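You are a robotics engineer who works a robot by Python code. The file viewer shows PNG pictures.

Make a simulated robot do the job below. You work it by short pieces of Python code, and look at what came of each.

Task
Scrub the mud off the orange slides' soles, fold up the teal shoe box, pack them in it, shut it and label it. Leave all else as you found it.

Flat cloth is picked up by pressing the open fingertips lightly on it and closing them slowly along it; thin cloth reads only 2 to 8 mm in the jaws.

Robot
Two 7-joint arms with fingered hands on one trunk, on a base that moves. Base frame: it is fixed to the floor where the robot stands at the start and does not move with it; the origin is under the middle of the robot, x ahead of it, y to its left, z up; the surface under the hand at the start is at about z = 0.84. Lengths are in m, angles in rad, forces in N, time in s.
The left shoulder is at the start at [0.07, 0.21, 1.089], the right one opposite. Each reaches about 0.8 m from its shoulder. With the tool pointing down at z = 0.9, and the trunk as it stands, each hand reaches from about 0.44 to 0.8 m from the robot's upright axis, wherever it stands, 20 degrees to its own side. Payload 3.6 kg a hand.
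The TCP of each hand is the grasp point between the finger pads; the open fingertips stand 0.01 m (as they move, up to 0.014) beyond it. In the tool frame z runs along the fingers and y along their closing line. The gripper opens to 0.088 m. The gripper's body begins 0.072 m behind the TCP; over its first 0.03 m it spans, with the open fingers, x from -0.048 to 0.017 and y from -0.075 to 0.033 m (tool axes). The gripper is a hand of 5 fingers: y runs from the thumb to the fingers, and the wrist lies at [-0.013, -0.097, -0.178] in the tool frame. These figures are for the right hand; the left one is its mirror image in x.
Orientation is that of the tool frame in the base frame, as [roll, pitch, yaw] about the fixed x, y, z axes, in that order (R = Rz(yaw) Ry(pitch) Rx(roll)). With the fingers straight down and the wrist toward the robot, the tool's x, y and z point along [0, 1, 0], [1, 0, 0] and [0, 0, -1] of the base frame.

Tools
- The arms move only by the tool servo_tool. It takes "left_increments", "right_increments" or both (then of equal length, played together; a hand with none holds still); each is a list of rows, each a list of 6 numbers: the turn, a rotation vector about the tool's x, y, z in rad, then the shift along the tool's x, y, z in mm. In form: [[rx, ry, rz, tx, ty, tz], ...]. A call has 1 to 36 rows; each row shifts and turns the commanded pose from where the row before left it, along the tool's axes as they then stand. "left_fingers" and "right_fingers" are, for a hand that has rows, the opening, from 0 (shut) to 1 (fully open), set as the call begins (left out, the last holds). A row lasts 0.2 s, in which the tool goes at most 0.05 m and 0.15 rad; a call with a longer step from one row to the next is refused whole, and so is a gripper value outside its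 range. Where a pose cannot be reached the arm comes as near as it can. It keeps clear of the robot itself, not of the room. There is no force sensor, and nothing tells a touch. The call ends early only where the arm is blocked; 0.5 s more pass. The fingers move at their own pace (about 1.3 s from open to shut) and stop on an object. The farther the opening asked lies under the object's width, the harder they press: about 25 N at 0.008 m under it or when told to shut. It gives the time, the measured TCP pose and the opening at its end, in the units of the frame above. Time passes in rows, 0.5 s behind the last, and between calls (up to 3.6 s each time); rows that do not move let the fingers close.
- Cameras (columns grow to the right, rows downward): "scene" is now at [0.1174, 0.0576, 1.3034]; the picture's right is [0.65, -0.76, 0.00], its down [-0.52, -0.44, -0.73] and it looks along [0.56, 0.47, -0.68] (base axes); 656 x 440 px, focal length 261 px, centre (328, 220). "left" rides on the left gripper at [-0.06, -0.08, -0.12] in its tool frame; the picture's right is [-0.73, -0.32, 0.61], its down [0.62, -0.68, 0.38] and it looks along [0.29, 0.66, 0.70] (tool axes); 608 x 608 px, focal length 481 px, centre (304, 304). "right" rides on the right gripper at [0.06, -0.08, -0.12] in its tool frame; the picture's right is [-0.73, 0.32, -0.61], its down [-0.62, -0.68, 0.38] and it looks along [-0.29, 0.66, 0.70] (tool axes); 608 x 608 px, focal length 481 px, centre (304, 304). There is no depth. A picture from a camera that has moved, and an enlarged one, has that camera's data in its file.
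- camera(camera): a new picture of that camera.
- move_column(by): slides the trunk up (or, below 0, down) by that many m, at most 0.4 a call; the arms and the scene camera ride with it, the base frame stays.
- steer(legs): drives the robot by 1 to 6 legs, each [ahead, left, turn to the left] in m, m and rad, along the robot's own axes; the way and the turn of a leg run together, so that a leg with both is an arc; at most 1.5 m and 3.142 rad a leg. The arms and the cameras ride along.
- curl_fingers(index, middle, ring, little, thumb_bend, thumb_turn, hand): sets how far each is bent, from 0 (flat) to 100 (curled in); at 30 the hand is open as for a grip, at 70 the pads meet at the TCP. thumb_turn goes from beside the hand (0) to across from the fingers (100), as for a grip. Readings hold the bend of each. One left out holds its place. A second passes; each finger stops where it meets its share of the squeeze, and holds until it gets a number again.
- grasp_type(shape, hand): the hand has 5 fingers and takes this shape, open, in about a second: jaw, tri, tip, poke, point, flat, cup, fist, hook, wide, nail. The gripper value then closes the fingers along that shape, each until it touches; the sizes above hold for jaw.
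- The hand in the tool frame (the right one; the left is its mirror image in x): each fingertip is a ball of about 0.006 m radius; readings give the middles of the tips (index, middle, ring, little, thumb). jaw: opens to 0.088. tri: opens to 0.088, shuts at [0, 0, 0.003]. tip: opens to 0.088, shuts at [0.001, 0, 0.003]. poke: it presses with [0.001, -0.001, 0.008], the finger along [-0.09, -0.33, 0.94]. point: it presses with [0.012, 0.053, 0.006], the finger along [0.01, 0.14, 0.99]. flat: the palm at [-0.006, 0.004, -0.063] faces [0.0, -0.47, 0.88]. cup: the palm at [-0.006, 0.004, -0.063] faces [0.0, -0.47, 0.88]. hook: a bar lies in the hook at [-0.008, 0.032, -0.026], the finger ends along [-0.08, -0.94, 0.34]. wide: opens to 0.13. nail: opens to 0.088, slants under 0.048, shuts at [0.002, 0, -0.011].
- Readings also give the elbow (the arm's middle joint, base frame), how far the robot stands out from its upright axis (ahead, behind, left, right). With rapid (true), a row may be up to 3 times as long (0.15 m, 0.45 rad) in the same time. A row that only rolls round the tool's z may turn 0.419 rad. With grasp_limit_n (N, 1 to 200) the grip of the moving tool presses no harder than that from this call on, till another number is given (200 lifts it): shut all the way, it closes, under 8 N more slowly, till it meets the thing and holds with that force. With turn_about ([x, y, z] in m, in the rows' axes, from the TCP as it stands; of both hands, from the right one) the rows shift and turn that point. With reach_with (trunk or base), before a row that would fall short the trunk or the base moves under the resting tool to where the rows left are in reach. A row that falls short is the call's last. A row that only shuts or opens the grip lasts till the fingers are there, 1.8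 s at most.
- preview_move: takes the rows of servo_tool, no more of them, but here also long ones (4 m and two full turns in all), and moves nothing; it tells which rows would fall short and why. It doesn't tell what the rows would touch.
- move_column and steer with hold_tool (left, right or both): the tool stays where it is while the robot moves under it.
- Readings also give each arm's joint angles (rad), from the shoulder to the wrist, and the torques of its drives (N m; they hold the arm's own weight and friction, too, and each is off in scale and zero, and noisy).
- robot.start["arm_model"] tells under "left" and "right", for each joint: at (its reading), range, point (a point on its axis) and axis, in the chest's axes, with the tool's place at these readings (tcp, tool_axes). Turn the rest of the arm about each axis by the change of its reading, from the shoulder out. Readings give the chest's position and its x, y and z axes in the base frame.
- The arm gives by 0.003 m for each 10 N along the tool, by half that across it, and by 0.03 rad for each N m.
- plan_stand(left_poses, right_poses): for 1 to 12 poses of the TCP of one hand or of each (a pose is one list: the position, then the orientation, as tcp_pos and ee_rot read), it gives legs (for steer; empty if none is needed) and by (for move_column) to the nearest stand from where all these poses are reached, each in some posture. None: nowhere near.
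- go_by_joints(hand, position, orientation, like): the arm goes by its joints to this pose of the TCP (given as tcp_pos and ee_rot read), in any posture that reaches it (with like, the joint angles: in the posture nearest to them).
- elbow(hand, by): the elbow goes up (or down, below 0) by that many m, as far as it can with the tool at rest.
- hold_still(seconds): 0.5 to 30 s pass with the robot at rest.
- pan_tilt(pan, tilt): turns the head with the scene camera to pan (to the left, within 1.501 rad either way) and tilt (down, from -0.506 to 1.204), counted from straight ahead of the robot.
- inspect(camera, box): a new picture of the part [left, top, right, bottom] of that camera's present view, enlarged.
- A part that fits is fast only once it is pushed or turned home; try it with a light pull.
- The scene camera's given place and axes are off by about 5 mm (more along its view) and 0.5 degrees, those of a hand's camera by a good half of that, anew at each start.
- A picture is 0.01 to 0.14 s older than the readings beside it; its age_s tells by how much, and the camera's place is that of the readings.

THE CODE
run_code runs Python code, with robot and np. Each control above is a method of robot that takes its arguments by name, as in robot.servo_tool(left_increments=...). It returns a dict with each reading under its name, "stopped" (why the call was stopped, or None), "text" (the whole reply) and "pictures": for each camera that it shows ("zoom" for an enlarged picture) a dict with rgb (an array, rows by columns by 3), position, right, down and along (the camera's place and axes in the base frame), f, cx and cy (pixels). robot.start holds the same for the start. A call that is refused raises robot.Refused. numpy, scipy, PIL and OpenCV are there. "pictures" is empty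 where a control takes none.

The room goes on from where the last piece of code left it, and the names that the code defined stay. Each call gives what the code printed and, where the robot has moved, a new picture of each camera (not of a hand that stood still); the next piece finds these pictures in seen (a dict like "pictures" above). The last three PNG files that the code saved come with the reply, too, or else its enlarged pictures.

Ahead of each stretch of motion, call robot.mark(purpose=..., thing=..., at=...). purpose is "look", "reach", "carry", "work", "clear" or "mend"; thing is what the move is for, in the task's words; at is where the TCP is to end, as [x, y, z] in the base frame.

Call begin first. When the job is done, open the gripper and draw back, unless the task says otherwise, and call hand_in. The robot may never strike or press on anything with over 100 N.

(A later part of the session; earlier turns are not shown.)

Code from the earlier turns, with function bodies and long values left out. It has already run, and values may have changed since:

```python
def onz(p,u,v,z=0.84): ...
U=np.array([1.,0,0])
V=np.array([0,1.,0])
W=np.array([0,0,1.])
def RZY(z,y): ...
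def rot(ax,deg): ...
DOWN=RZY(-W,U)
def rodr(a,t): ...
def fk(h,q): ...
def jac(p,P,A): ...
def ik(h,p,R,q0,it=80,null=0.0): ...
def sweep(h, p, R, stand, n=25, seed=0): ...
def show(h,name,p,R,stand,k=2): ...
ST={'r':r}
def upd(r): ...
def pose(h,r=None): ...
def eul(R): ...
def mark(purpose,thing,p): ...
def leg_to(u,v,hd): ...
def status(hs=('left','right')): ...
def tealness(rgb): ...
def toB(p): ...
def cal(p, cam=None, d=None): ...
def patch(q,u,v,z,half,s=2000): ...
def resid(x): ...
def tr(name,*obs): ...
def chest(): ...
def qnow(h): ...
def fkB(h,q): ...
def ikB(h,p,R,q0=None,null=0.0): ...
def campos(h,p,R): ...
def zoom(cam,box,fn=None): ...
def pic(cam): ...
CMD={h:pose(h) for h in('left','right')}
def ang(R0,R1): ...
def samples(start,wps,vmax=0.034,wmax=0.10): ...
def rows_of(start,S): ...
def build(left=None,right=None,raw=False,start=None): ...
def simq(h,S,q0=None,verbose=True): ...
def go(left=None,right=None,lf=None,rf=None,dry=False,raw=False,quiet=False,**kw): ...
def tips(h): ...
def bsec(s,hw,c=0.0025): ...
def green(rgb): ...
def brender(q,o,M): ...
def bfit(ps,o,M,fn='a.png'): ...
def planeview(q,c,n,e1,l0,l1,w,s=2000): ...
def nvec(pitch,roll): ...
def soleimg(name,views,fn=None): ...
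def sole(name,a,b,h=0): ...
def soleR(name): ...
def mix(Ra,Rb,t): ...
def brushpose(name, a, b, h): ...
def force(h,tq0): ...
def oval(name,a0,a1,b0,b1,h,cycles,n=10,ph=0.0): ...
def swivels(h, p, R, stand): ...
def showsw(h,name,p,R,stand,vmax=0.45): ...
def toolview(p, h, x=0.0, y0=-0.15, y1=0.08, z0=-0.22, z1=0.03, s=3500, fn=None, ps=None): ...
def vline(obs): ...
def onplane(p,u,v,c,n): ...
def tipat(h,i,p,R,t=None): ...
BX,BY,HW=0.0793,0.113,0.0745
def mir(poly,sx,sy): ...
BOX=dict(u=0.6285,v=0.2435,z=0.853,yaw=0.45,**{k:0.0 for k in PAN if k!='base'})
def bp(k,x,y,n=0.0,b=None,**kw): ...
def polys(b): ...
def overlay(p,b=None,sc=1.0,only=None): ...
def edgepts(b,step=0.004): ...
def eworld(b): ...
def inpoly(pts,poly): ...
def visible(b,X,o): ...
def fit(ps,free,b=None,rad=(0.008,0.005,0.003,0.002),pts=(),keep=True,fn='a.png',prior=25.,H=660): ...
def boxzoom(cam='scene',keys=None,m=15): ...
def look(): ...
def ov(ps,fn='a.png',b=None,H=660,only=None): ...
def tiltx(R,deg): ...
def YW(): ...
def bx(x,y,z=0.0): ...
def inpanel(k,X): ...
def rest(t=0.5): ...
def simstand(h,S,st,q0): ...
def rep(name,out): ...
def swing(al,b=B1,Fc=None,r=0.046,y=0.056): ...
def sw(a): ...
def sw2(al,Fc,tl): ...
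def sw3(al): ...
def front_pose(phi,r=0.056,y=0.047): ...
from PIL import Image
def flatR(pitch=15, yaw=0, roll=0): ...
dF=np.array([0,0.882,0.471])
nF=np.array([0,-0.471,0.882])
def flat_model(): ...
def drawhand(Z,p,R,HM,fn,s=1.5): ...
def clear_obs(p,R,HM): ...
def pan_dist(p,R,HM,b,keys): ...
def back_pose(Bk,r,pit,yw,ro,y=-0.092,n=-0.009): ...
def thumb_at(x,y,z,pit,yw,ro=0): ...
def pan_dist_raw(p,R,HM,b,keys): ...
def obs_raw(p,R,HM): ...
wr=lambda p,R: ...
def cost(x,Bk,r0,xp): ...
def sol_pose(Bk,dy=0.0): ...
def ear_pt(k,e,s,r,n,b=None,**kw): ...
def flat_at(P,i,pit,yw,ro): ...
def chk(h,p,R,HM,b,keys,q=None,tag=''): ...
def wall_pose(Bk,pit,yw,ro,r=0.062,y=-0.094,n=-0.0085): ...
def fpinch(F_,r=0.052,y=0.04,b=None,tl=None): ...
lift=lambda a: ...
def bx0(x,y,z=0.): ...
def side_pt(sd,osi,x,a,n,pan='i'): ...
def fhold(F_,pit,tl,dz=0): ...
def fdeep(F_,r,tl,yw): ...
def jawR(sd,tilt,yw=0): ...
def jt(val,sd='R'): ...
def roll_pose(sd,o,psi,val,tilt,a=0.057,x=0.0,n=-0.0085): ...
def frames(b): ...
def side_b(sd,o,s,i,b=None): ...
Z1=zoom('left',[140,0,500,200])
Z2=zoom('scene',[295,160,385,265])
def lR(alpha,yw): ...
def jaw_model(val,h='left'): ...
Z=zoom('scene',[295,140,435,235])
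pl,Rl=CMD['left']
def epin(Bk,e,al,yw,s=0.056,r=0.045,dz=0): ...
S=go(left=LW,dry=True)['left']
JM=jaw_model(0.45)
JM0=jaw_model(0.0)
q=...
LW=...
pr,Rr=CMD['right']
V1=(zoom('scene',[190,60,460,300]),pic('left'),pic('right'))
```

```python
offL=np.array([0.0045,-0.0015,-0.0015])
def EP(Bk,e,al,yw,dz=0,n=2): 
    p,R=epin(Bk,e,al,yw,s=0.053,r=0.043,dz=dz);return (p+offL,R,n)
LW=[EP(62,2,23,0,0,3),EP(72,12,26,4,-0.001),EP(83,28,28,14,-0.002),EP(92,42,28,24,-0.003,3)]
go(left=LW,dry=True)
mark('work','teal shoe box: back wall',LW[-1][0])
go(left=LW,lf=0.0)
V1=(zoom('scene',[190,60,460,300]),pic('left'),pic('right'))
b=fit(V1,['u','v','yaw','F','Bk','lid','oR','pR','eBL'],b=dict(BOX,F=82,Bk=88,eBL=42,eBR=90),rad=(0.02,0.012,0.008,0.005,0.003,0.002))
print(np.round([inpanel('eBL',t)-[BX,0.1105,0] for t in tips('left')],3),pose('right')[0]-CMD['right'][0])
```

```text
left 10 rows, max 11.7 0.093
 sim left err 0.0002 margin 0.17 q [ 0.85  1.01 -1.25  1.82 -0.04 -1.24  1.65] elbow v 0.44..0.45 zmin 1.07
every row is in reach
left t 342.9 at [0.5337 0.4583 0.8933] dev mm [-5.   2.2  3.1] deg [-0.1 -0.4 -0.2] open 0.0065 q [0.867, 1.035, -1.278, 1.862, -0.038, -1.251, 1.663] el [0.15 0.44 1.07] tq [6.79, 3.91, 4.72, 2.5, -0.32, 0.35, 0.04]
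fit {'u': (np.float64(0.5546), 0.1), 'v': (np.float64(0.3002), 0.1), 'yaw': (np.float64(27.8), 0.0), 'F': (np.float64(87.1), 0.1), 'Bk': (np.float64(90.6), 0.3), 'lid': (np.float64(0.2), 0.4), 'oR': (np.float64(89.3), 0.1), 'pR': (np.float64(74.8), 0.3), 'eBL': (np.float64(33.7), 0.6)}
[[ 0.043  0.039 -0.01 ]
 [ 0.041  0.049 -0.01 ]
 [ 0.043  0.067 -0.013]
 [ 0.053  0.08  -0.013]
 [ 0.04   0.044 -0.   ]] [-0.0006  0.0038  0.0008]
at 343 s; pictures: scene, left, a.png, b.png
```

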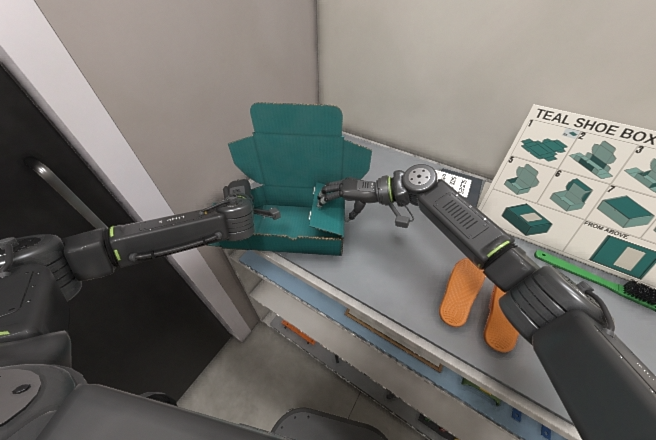

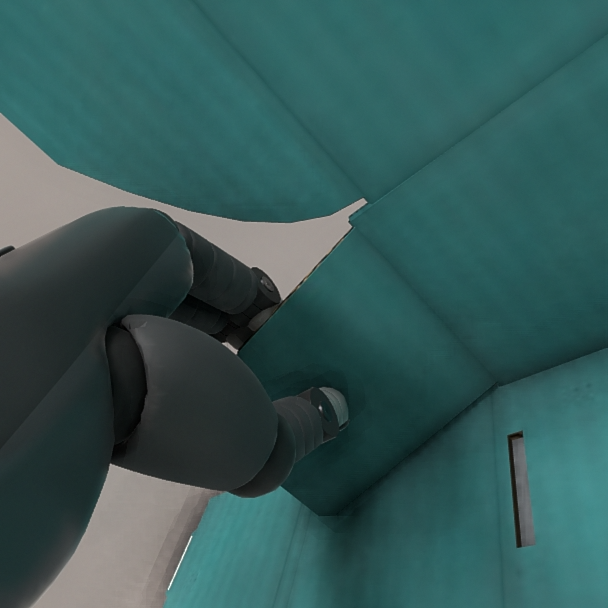

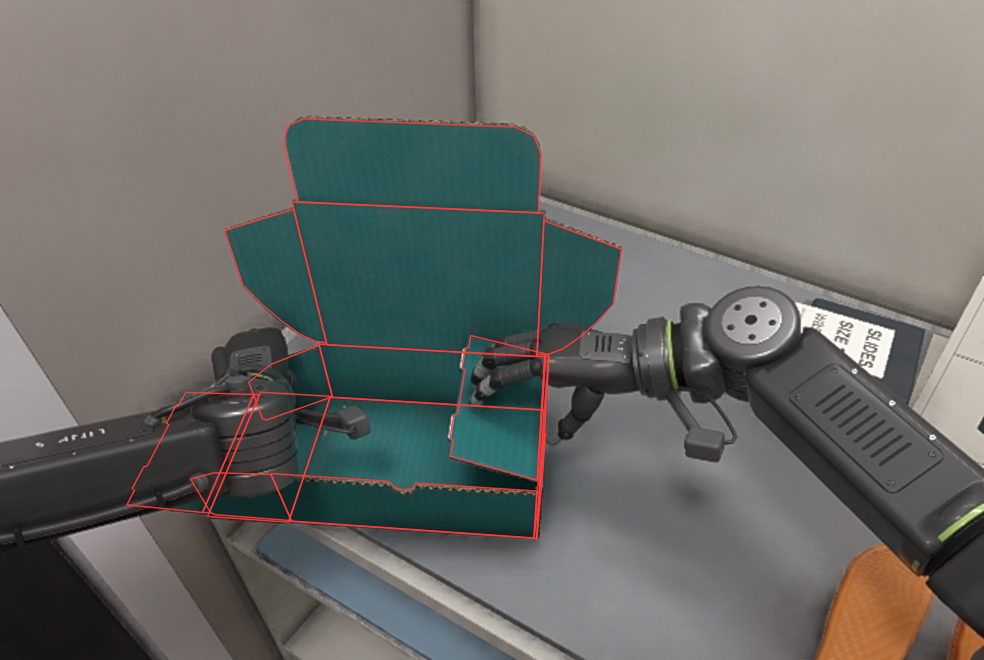

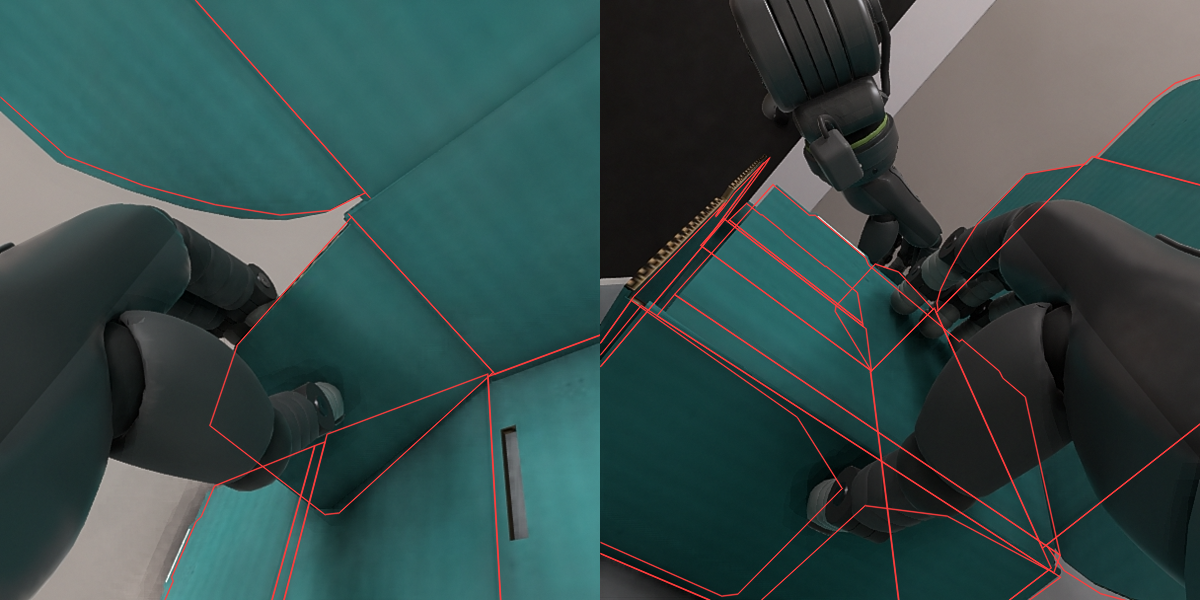

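```python
print(np.round([inpanel('iR',t)+[0,0.1947,0] for t in tips('right')],4),np.round(inpanel('oR',tips('right')[4])+[0,0.113,0],4))
offR=np.array([0.0005,-0.002,-0.001])
for a in [(90,95,0.75,25,0.058),(90,118,0.75,12,0.06),(90,138,0.58,2,0.057),(90,155,0.42,0,0.055),(90,170,0.25,0,0.053),(90,180,0.1,0,0.05)]:
    print(a,roll_pose('R',*a)[2])
def RP(*a,n=2,**k):
    p,R,_=roll_pose('R',*a,**k);return (p+offR,R,n)
Wr=[RP(90,95,0.75,25,0.058,x=-0.004,n=3),RP(90,118,0.75,12,0.06,x=-0.004,n=3)]
mark('work','teal shoe box: right side wall',Wr[-1][0])
go(right=Wr)
V1=(zoom('scene',[190,60,460,300]),pic('left'),pic('right'))
b=fit(V1,['u','v','yaw','F','Bk','oR','pR','eBL'],b=dict(BOX,pR=117),rad=(0.012,0.008,0.005,0.003,0.002))
print(np.round([inpanel('iR',t)+[0,0.1947,0] for t in tips('right')],4),np.round(inpanel('oR',tips('right')[4])+[0,0.113,0],4))
```

```text
[[-0.0109 -0.06   -0.0049]
 [ 0.0026 -0.0585 -0.0038]
 [ 0.0174 -0.0582 -0.0091]
 [ 0.0302 -0.0523 -0.021 ]
 [-0.0098  0.016   0.0185]] [-0.0098 -0.0584 -0.0068]
(90, 95, 0.75, 25, 0.058) (np.float64(0.0513), np.float64(-0.0076))
(90, 118, 0.75, 12, 0.06) (np.float64(0.0429), np.float64(-0.0137))
(90, 138, 0.58, 2, 0.057) (np.float64(0.0399), np.float64(-0.0126))
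(90, 155, 0.42, 0, 0.055) (np.float64(0.0316), np.float64(-0.0121))
(90, 170, 0.25, 0, 0.053) (np.float64(0.0263), np.float64(-0.0107))
(90, 180, 0.1, 0, 0.05) (np.float64(0.0265), np.float64(-0.0069))
right t 345.0 at [0.5911 0.2199 0.9056] dev mm [-0.1  2.9  0.6] deg [ 0.6 -0.4  0.3] open 0.0646 q [1.206, 0.12, -1.302, 0.948, 1.913, -1.063, -1.155] el [ 0.51 -0.15  1.08] tq [14.81, -1.22, 2.77, 2.11, 0.11, 0.14, 0.03]
fit {'u': (np.float64(0.556), 0.1), 'v': (np.float64(0.3014), 0.1), 'yaw': (np.float64(27.8), 0.0), 'F': (np.float64(87.3), 0.1), 'Bk': (np.float64(91.2), 0.0), 'oR': (np.float64(89.8), 0.1), 'pR': (np.float64(114.4), 0.2), 'eBL': (np.float64(32.6), 0.5)}
[[-0.013  -0.062  -0.0045]
 [ 0.003  -0.0614 -0.005 ]
 [ 0.0154 -0.0612 -0.0082]
 [ 0.0288 -0.0528 -0.0177]
 [-0.0065  0.0009  0.041 ]] [-0.0065 -0.0418 -0.0125]
at 345 s; pictures: scene, right, a.png, b.png
```

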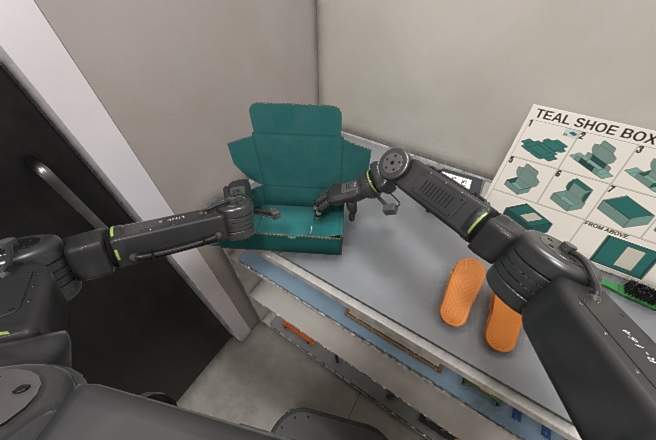

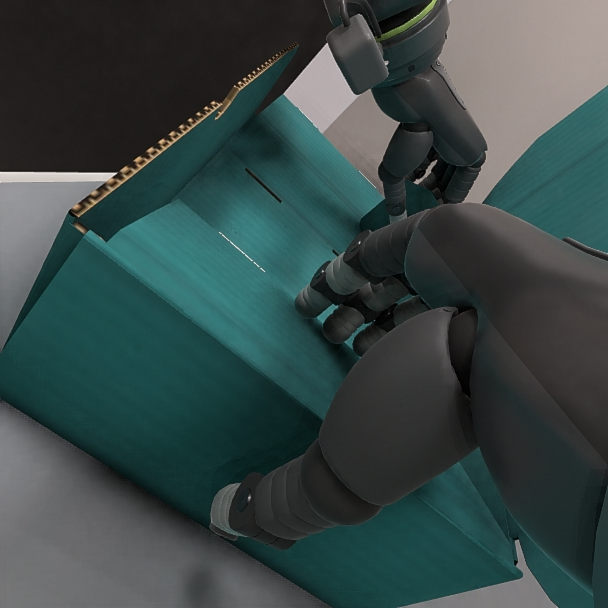

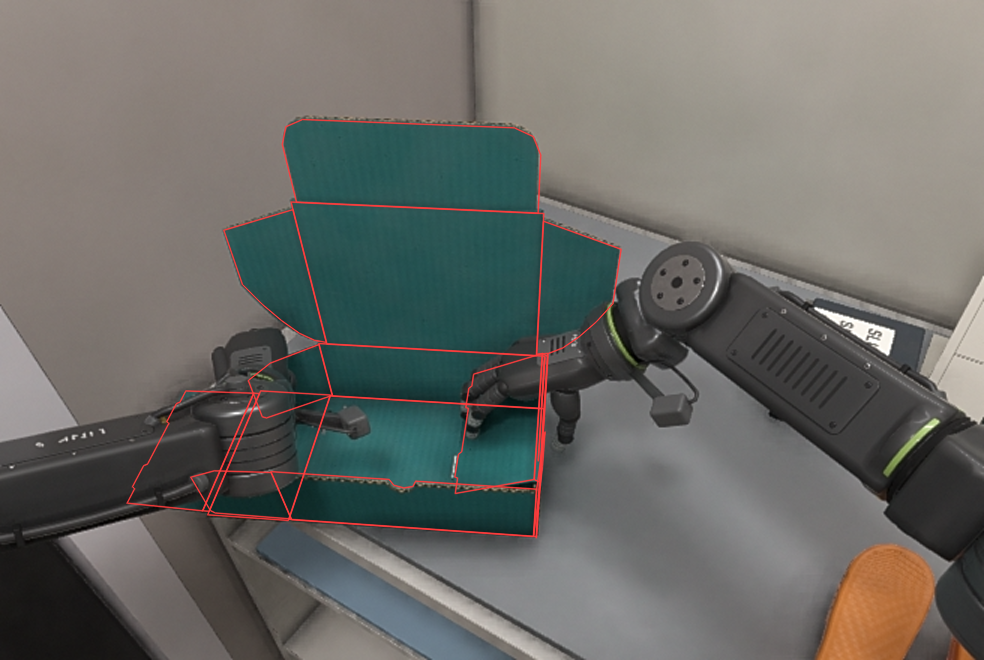

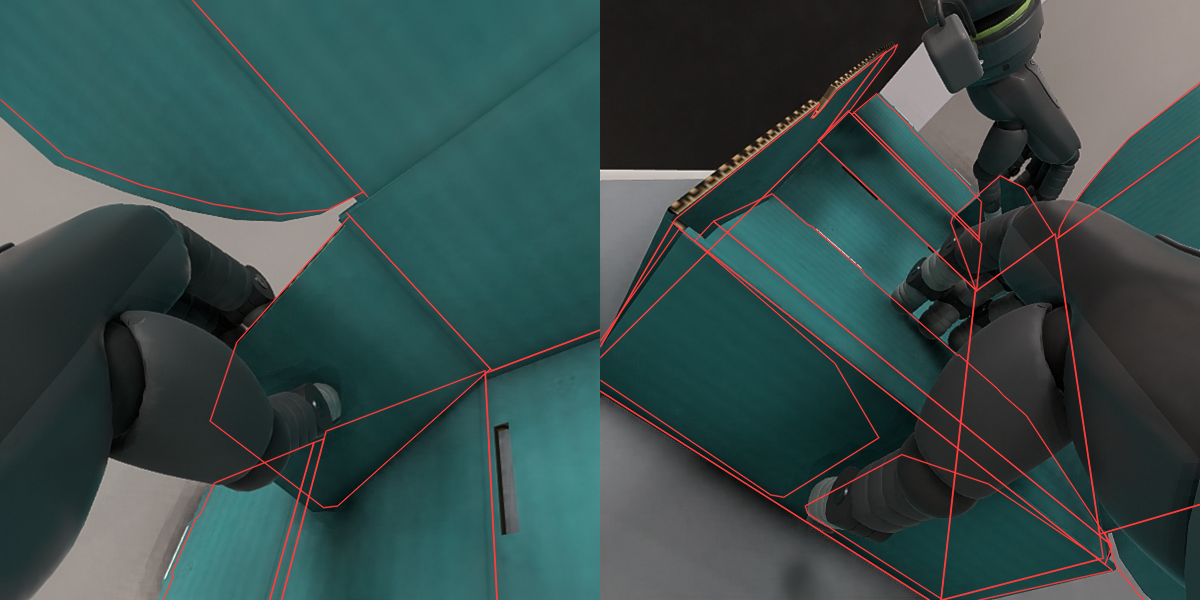

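```python
for a in [(90,138,0.57,3,0.055),(90,156,0.38,0,0.048),(90,171,0.2,0,0.04)]: print(roll_pose('R',*a)[2],np.round(inpanel('base',roll_pose('R',*a)[0]),4))
go(right=[RP(90,138,0.57,3,0.055,x=-0.004,n=2)],rf=0.57,quiet=True)
go(right=[RP(90,156,0.38,0,0.048,x=-0.004,n=2)],rf=0.38)
V1=(zoom('scene',[190,60,460,300]),pic('left'),pic('right'))
b=fit(V1,['u','v','yaw','F','Bk','oR','pR','eBL'],b=dict(BOX,pR=152),rad=(0.012,0.008,0.005,0.003,0.002))
print(np.round([inpanel('iR',t)+[0,0.1947,0] for t in tips('right')],4),np.round(inpanel('oR',tips('right')[4])+[0,0.113,0],4))
```

```text
(np.float64(0.0403), np.float64(-0.0131)) [-0.002  -0.0947  0.0439]
(np.float64(0.0374), np.float64(-0.0123)) [-0.002  -0.102   0.0394]
(np.float64(0.0388), np.float64(-0.0094)) [-0.002  -0.1068  0.0408]
right t 347.2 at [0.5964 0.2093 0.8918] dev mm [-2.4  2.9  0.4] deg [ 0.3 -0.3  0.5] open 0.0432 q [1.274, 0.077, -1.407, 0.92, 1.796, -1.108, -1.04] el [ 0.51 -0.13  1.1 ] tq [15.32, -0.89, 3.15, 1.5, 0.1, -0.12, 0.06]
fit {'u': (np.float64(0.558), 0.1), 'v': (np.float64(0.3007), 0.1), 'yaw': (np.float64(28.5), 0.0), 'F': (np.float64(89.0), 0.1), 'Bk': (np.float64(91.8), 0.0), 'oR': (np.float64(89.4), 0.1), 'pR': (np.float64(153.5), 0.4), 'eBL': (np.float64(29.9), 0.3)}
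[[-0.0148 -0.0545 -0.0178]
 [-0.0008 -0.055  -0.0179]
 [ 0.0133 -0.0515 -0.017 ]
 [ 0.0264 -0.0413 -0.02  ]
 [-0.0098 -0.031   0.0297]] [-0.0098 -0.0359 -0.0068]
at 348 s; pictures: scene, right, a.png, b.png
```

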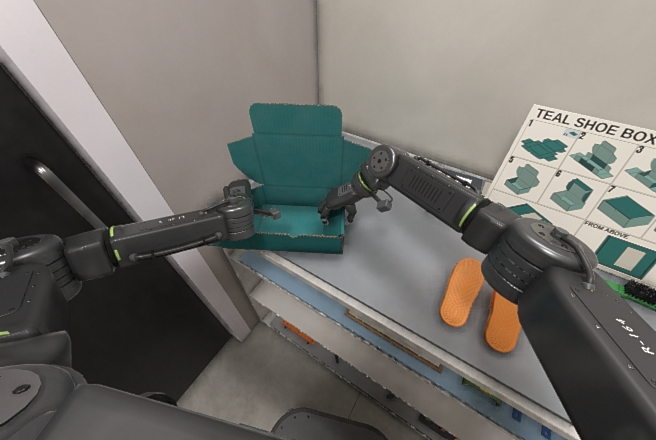

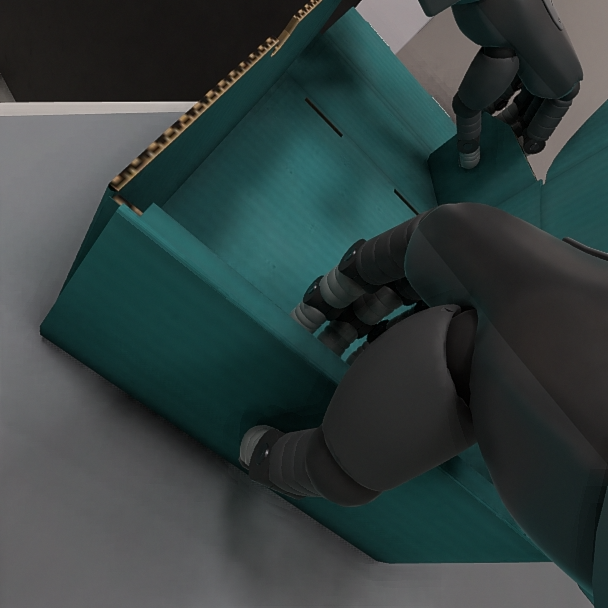

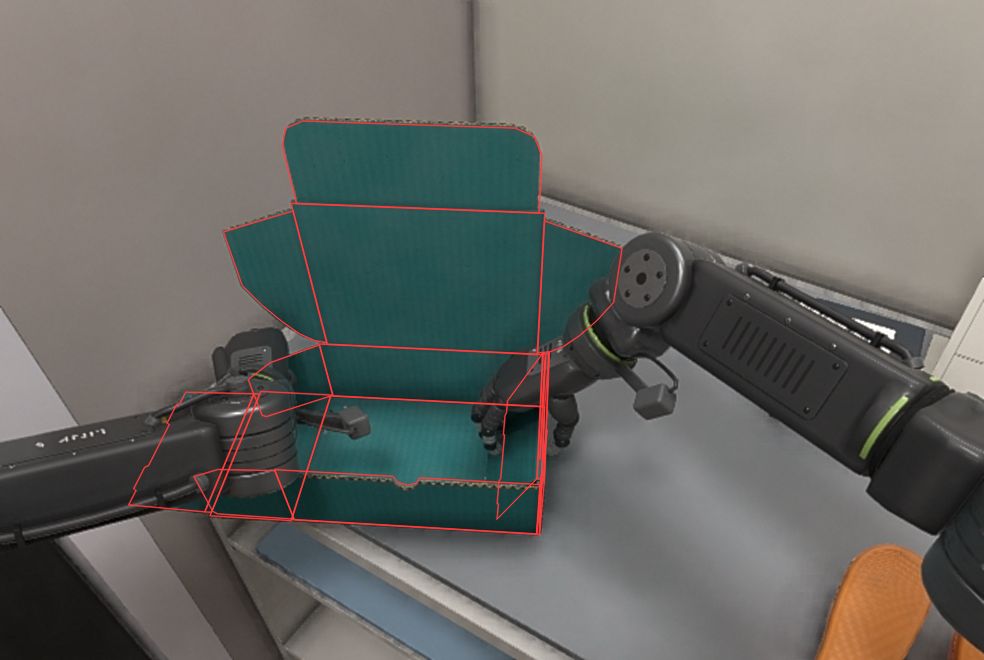

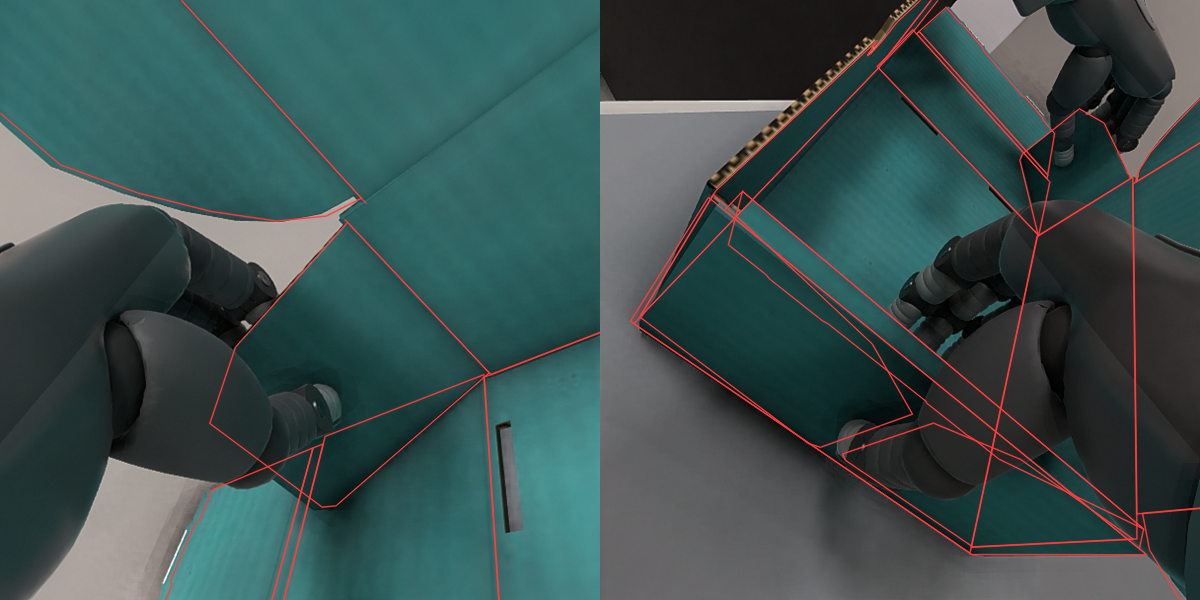

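```python
Rj=jawR('R',0)
r=go(right=[(bx(-0.004,-0.107,0.041)+offR,Rj,2)],rf=0.18,quiet=True);print(r['right_opening'])
r=go(right=[(bx(-0.004,-0.1095,0.041)+offR,Rj,3),(None,None,3)],rf=0.0)
print(r['text'][:600])
V1=(zoom('scene',[190,60,460,300]),pic('left'),pic('right'))
b=fit(V1,['u','v','yaw','F','Bk','oR','pR','eBL'],b=dict(BOX,pR=172),rad=(0.012,0.008,0.005,0.003,0.002))
print(ST['r']['right_fingertips'],np.round([inpanel('base',t) for t in tips('right')],4))
```

```text
0.0224
right t 350.9 at [0.6068 0.203  0.8942] dev mm [-0.5  2.4  1.2] deg [ 0.4 -0.2  0.6] open 0.0195 q [1.276, 0.08, -1.393, 0.892, 1.806, -1.138, -1.082] el [ 0.52 -0.13  1.1 ] tq [16.07, -1.32, 3.81, 1.42, 0.21, 0.14, 0.12]
clock: 350.9
left_tcp_pos: [0.3822, 0.5904, 0.8925]
left_ee_rot: [2.65, 0.007, 2.699]
left_opening: 0.0054
left_shape: jaw
left_bend: [69.0, 70.0, 71.0, 70.0, 70.0, 100.0]
left_fingertips: [[-0.0053, 0.0091, 0.0014], [0.0085, 0.0053, 0.0035], [0.0236, 0.0038, -0.0014], [0.0358, 0.0064, -0.0105], [-0.0016, -0.0022, -0.0001]]
left_joint angles: [0.867, 1.033, -1.278, 1.862, -0.038, -1.25, 1.663]
left_joint torques: [6.95, 6.62, 5.28, 1.59, -0.51, -0.59, -0.06]
left_elbow: [0.0155, 0.4652, 1.0788]
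right_tcp_pos: [0.5241, 0.367, 0.8942]
right_ee_rot: [3.137, 0.007, -2.346]
right_opening: 0.0195
ri
fit {'u': (np.float64(0.5615), 0.1), 'v': (np.float64(0.3024), 0.1), 'yaw': (np.float64(29.6), 0.0), 'F': (np.float64(84.0), 0.1), 'Bk': (np.float64(91.7), 0.0), 'oR': (np.float64(89.5), 0.1), 'pR': (np.float64(171.0), 0.2), 'eBL': (np.float64(31.9), 0.3)}
[[0.0039, 0.0184, 0.0026], [-0.0082, 0.019, 0.0033], [-0.0231, 0.0196, -0.0002], [-0.0365, 0.0145, -0.0105], [-0.0004, -0.0103, 0.0004]] [[-0.0134 -0.0903  0.0387]
 [-0.0013 -0.0898  0.038 ]
 [ 0.0136 -0.0894  0.0417]
 [ 0.0269 -0.0946  0.052 ]
 [-0.0094 -0.1191  0.0408]]
at 351 s; pictures: scene, right, a.png, b.png
```

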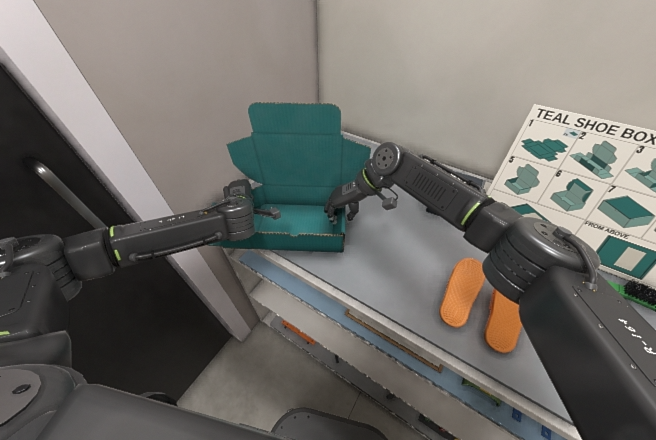

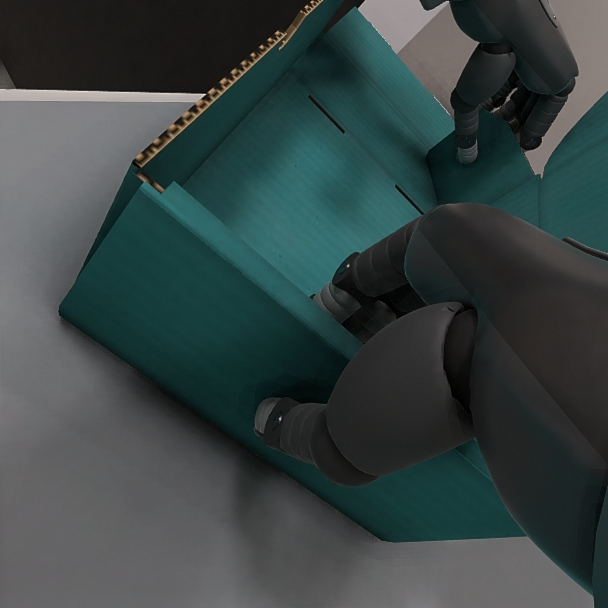

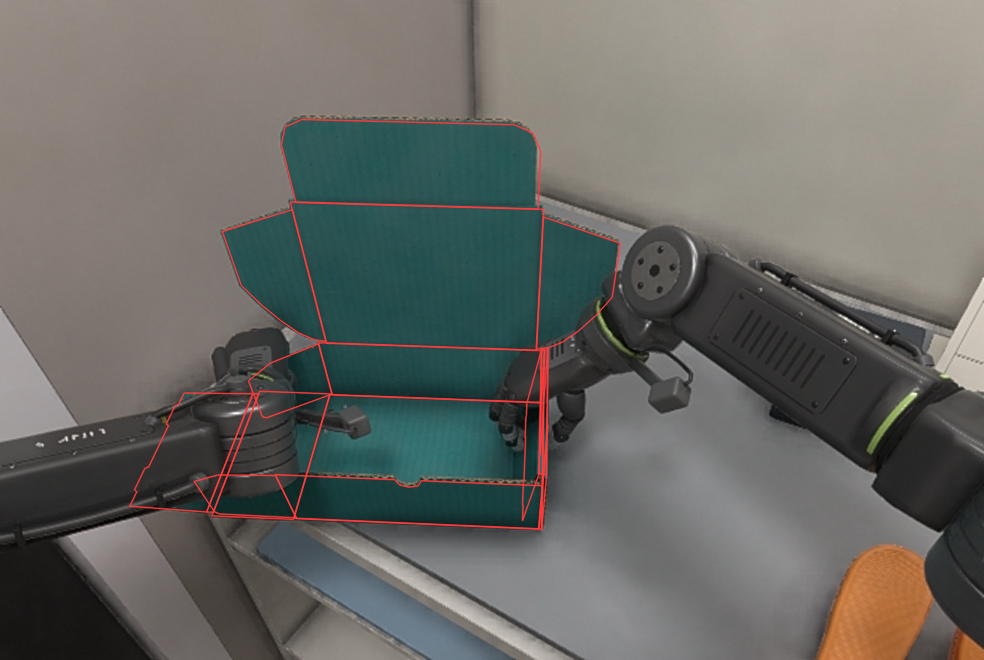

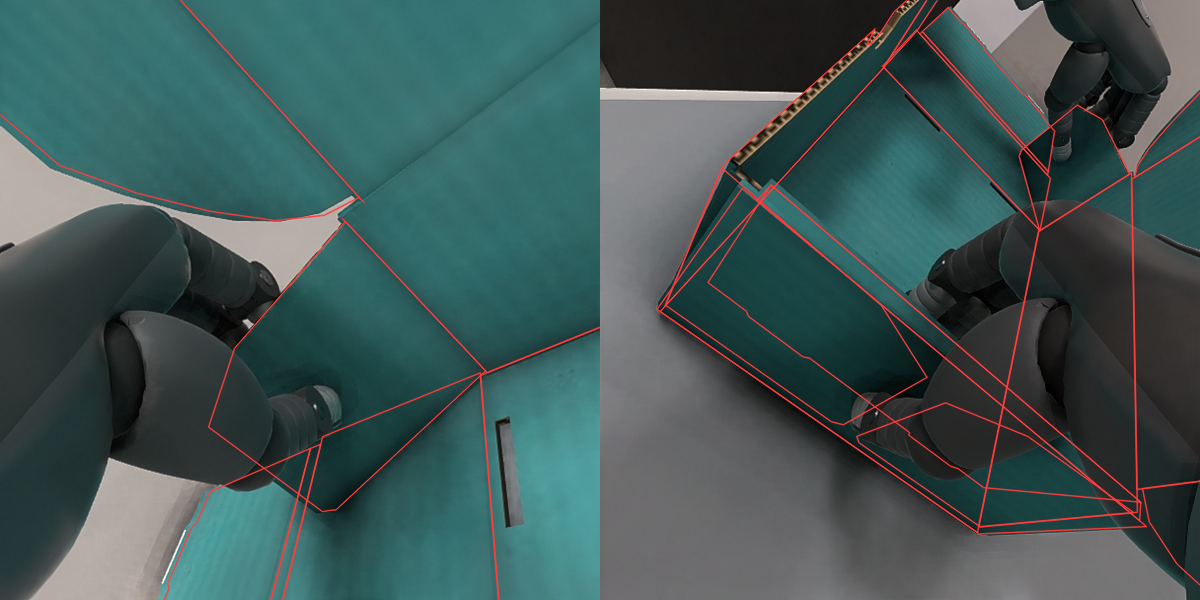

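```python
print(r['text'][600:])
Z1=zoom('scene',[305,190,365,250]);Z2=zoom('right',[100,120,260,280])
Image.fromarray(np.clip(Z1['rgb'].astype(float)*1.8,0,255).astype(np.uint8)).save('a.png');Image.fromarray(np.clip(Z2['rgb'].astype(float)*1.5,0,255).astype(np.uint8)).save('b.png')
```

```text
ght_shape: jaw
right_bend: [59.0, 58.0, 59.0, 64.0, 65.0, 100.0]
right_fingertips: [[0.0039, 0.0184, 0.0026], [-0.0082, 0.019, 0.0033], [-0.0231, 0.0196, -0.0002], [-0.0365, 0.0145, -0.0105], [-0.0004, -0.0103, 0.0004]]
right_joint angles: [1.276, 0.08, -1.393, 0.892, 1.806, -1.138, -1.082]
right_joint torques: [16.07, -1.32, 3.81, 1.42, 0.21, 0.14, 0.12]
right_elbow: [0.5327, 0.0191, 1.105]
right joints allow a turn about the tool's z of: [2.618, -0.349]
trunk travel left (down, up): [-0.723, 0.217]
robot x, y, heading: [0.1136, -0.0309, 0.637]
stands out: [0.646, 0.267, 0.533, 0.278]
chest position: [0.1173, -0.0273, 1.1864]
chest axes: [[0.8047, 0.5937, -0.0033], [-0.5937, 0.8047, -0.0013], [0.0019, 0.003, 1.0]]
head pan, tilt: [0.22, 0.85]
at 351 s; pictures: a.png, b.png
```

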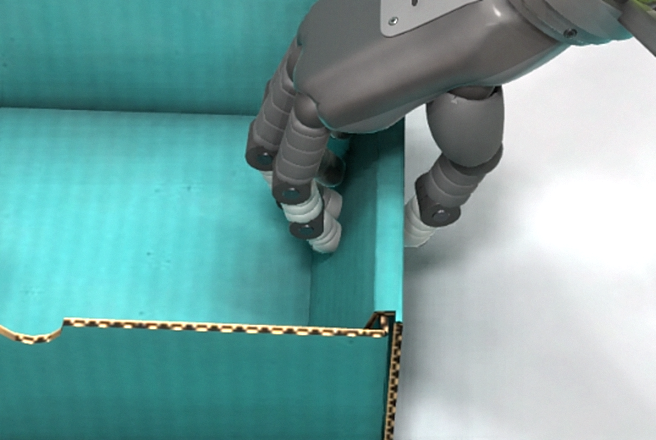

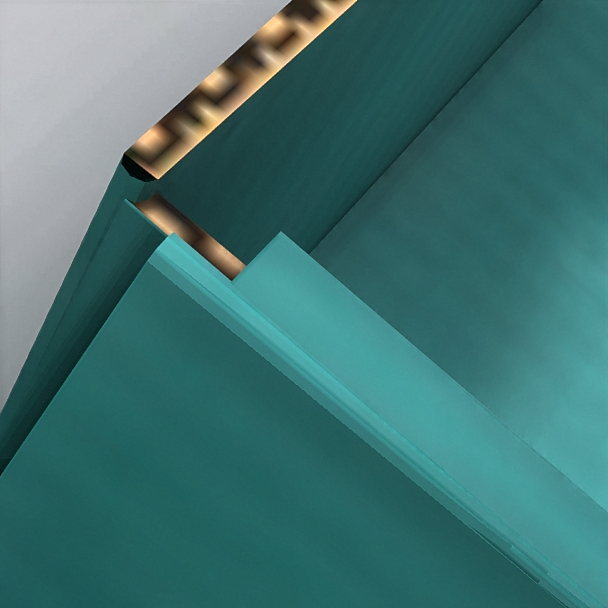

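```python
print([np.round(inpanel('base',onz(cal(Z1),u_,v_,0.8545)),4) for u_,v_ in[(311,320),(313,262)]])
Rj=jawR('R',-3)
r=go(right=[(bx(-0.002,-0.1095,0.026)+offR,Rj,4),(None,None,4)],rf=0.0)
print(r['right_fingertips'],r['right_bend'])
V1=(zoom('scene',[190,60,460,300]),pic('left'),pic('right'))
b=fit(V1,['u','v','yaw','F','Bk','oR','eBL'],rad=(0.008,0.005,0.003,0.002),fn=None)
Z1=zoom('scene',[305,190,365,250])
Image.fromarray(np.clip(Z1['rgb'].astype(float)*1.8,0,255).astype(np.uint8)).save('a.png')
```

```text
[array([-0.0227, -0.085 ,  0.0015]), array([ 0.0043, -0.0847,  0.0015])]
right t 352.5 at [0.6105 0.2067 0.8901] dev mm [-3.8  2.5 12.1] deg [1.  0.  0.6] open 0.0198 q [1.29, 0.003, -1.396, 0.752, 1.801, -1.18, -1.15] el [ 0.51 -0.11  1.11] tq [6.74, 1.52, -2.23, -1.28, -2.26, 0.87, -0.09]
[[0.0039, 0.0184, 0.0026], [-0.0091, 0.0193, 0.0019], [-0.023, 0.0183, -0.0013], [-0.0347, 0.0144, -0.0114], [0.0005, -0.0112, 0.0015]] [60.0, 59.0, 60.0, 65.0, 64.0, 100.0]
fit {'u': (np.float64(0.5637), 0.1), 'v': (np.float64(0.3025), 0.1), 'yaw': (np.float64(30.4), 0.0), 'F': (np.float64(87.7), 0.1), 'Bk': (np.float64(92.0), 0.0), 'oR': (np.float64(89.6), 0.1), 'eBL': (np.float64(33.1), 0.4)}
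at 353 s; pictures: scene, right, a.png
```

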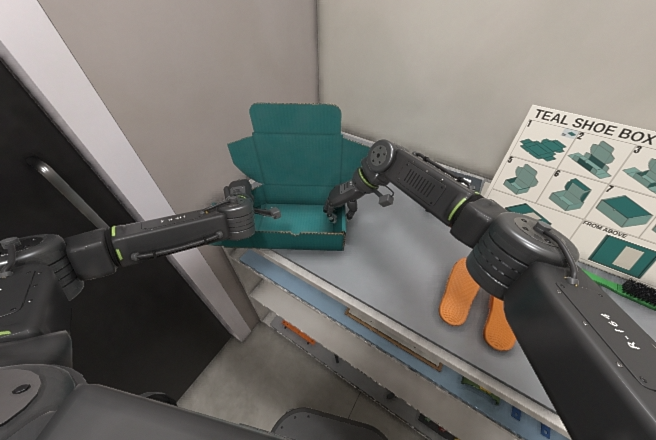

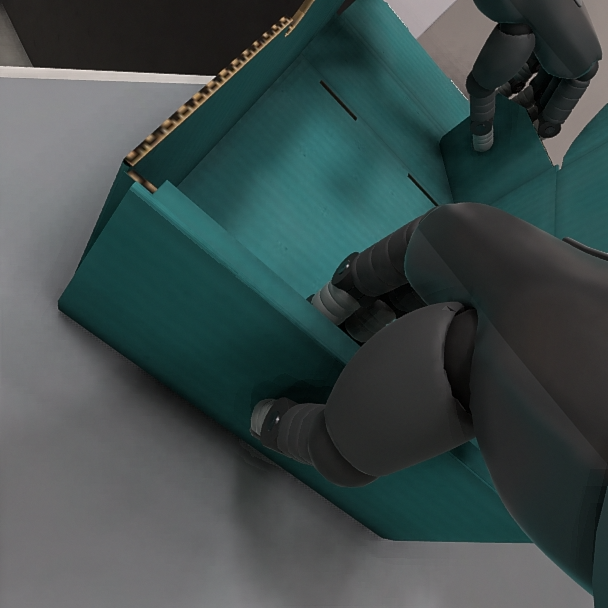

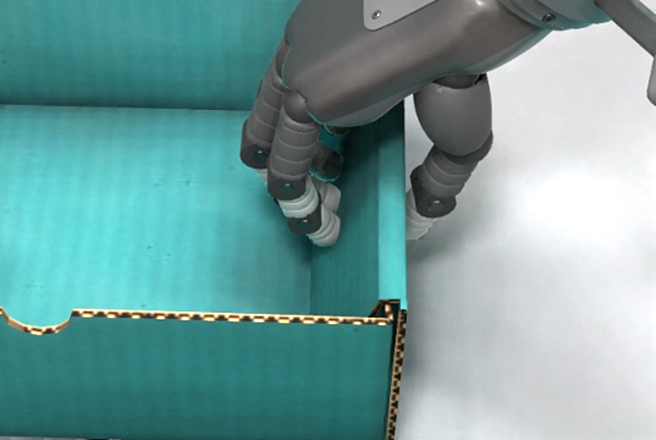

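```python
import re
gR=inpanel('base',pose('right')[0]);gL=inpanel('base',pose('left')[0]);RL_rel=YW().T@CMD['left'][1]
print(gR,gL)
```

```text
[-0.008  -0.1063  0.0371] [0.0508 0.1488 0.0399]
at 353 s; pictures: none, as the robot has not moved
```

```python
BOX0=dict(BOX)
def at_box(b,xyz,Rrel): return bp('base',*xyz,b=b),rot(W,b['yaw'])@Rrel
def jrel(sd,tilt): return (rot(U,tilt)@rot(W,90)@DOWN) if sd=='R' else (rot(U,-tilt)@rot(W,-90)@DOWN)
for (u_,v_,yw) in[(0.56,0.13,30),(0.55,0.14,15),(0.55,0.16,0)]:
    b=dict(BOX,u=u_,v=v_,yaw=yw)
    for dz in(0,0.08,0.15):
        st=(0.101,-0.061,1.188+dz,20)
        Sr=samples(CMD['right'],[(*at_box(b,gR,jrel('R',-3)),6),(*at_box(b,(gR[0],-0.119,0.036),jrel('R',-27)),4)])
        Sl=samples(CMD['left'],[(*at_box(b,gL,RL_rel),6)])
        rep(f'{u_,v_,yw,dz} R',simstand('right',Sr,st,qnow('right')));rep('            L',simstand('left',Sl,st,qnow('left')))
```

```text
(0.56, 0.13, 30, 0) R err 0.0001 margin 0.10 q [ 1.37  0.49 -1.59  1.49  1.53 -1.32 -0.75] elbow v -0.29..-0.13 z 1.10..1.13
            L err 0.0002 margin 0.02 q [ 0.14  0.19 -0.48  2.04 -0.68 -1.39  0.91] elbow v 0.22..0.44 z 0.89..1.07
(0.56, 0.13, 30, 0.08) R err 0.0002 margin 0.23 q [ 1.25  0.44 -1.65  1.37  1.45 -1.19 -0.81] elbow v -0.28..-0.10 z 1.14..1.17
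            L err 0.0002 margin 0.02 q [ 0.24  0.42 -0.78  1.83 -0.62 -1.39  1.35] elbow v 0.29..0.42 z 0.99..1.12
(0.56, 0.13, 30, 0.15) R err 0.0237 margin 0.16 q [ 1.16  0.35 -1.73  1.18  1.45 -1.05 -0.9 ] elbow v -0.26..-0.07 z 1.18..1.21
            L err 0.0001 margin 0.02 q [ 0.42  0.5  -1.14  1.6  -0.55 -1.39  1.71] elbow v 0.32..0.39 z 1.09..1.16
(0.55, 0.14, 15, 0) R err 0.0002 margin 0.14 q [ 1.39  0.53 -1.63  1.67  1.46 -1.27 -0.34] elbow v -0.32..-0.14 z 1.10..1.14
            L err 0.0000 margin 0.04 q [ 0.87  0.8  -1.36  2.   -0.13 -1.38  1.57] elbow v 0.41..0.44 z 1.04..1.07
(0.55, 0.14, 15, 0.08) R err 0.0002 margin 0.27 q [ 1.25  0.48 -1.69  1.55  1.35 -1.14 -0.39] elbow v -0.31..-0.11 z 1.14..1.18
            L err 0.0002 margin 0.16 q [ 0.76  0.73 -1.42  1.8  -0.29 -1.26  1.7 ] elbow v 0.39..0.42 z 1.09..1.12
(0.55, 0.14, 15, 0.15) R err 0.0194 margin 0.26 q [ 1.11  0.42 -1.68  1.37  1.27 -1.05 -0.47] elbow v -0.30..-0.08 z 1.17..1.20
            L err 0.0000 margin 0.27 q [ 0.68  0.64 -1.46  1.57 -0.42 -1.15  1.84] elbow v 0.37..0.39 z 1.14..1.16
(0.55, 0.16, 0, 0) R err 0.0001 margin 0.16 q [ 1.41  0.49 -1.67  1.75  1.39 -1.25  0.06] elbow v -0.32..-0.14 z 1.10..1.14
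            L err 0.0000 margin 0.20 q [ 0.94  0.86 -1.37  1.86 -0.04 -0.96  1.45] elbow v 0.42..0.44 z 1.06..1.07
(0.55, 0.16, 0, 0.08) R err 0.0002 margin 0.28 q [ 1.26  0.45 -1.72  1.62  1.26 -1.13  0.02] elbow v -0.31..-0.11 z 1.14..1.18
            L err 0.0000 margin 0.30 q [ 0.84  0.77 -1.44  1.66 -0.26 -0.85  1.63] elbow v 0.40..0.42 z 1.11..1.12
(0.55, 0.16, 0, 0.15) R err 0.0158 margin 0.26 q [ 1.09  0.39 -1.7   1.46  1.16 -1.06 -0.06] elbow v -0.30..-0.08 z 1.17..1.20
            L err 0.0000 margin 0.40 q [ 0.76  0.66 -1.48  1.42 -0.46 -0.76  1.82] elbow v 0.38..0.39 z 1.15..1.16
at 353 s; pictures: none, as the robot has not moved
```

```python
bT=dict(BOX,u=0.55,v=0.155,yaw=15)
gRc=np.array([gR[0],gR[1],0.039]);cL=inpanel('base',CMD['left'][0])+[0,0,0.0005];oR2=np.array([0.001,-0.002,-0.0005])
def between(b0,b1,t): return dict(b0,**{k:b0[k]+(b1[k]-b0[k])*t for k in('u','v','yaw')})
ts=[0,0.04,0.14,0.29,0.46,0.63,0.79,0.92,0.98,1]
Sr=[(at_box(between(BOX,bT,t),gRc,jrel('R',-3))[0]+oR2,at_box(between(BOX,bT,t),gRc,jrel('R',-3))[1]) for t in ts]
Sl=[at_box(between(BOX,bT,t),cL,RL_rel) for t in ts]
go(left=Sl,right=Sr,raw=True,dry=True)
mark('carry','teal shoe box',Sr[-1][0])
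go(left=Sl,right=Sr,raw=True)
V1=(zoom('scene',[250,70,520,310]),pic('left'),pic('right'))
b=fit(V1,['u','v','yaw','F','Bk','oR','eBL'],b=dict(bT,pR=167),rad=(0.02,0.012,0.008,0.005,0.003,0.002))
print(ST['r']['right_fingertips'])
```

```text
left 10 rows, max 25.4 0.046
 sim left err 0.0002 margin 0.09 q [ 0.88  0.82 -1.36  1.96 -0.11 -1.33  1.57] elbow v 0.41..0.44 zmin 1.05
right 10 rows, max 27.6 0.046
 sim right err 0.0001 margin 0.21 q [ 1.24  0.67 -1.48  1.7   1.6  -0.96 -0.56] elbow v -0.31..-0.10 zmin 1.10
every row is in reach
left t 355.8 at [0.5632 0.312  0.8934] dev mm [-3.4  2.3  2.7] deg [ 0.  -0.3  0.2] open 0.006 q [0.859, 0.838, -1.335, 2.002, -0.127, -1.342, 1.567] el [0.19 0.42 1.04] tq [6.61, 3.72, 4.87, 4.1, -0.4, 0.2, 0.01]
right t 355.8 at [0.5722 0.0497 0.8935] dev mm [1.4 1.5 2. ] deg [0.4 0.2 0.6] open 0.017 q [1.264, 0.681, -1.511, 1.723, 1.618, -0.942, -0.56] el [ 0.53 -0.32  1.11] tq [12.12, -0.88, 5.64, 1.52, 0.26, 0.55, 0.1]
fit {'u': (np.float64(0.5523), 0.1), 'v': (np.float64(0.1571), 0.1), 'yaw': (np.float64(15.2), 0.0), 'F': (np.float64(83.8), 0.1), 'Bk': (np.float64(91.8), 0.0), 'oR': (np.float64(89.4), 0.1), 'eBL': (np.float64(35.6), 0.3)}
[[0.004, 0.0167, 0.0027], [-0.0089, 0.017, 0.0028], [-0.0231, 0.0169, -0.0005], [-0.0361, 0.0138, -0.0111], [0.0008, -0.009, 0.001]]
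at 356 s; pictures: scene, right, left, a.png, b.png
```

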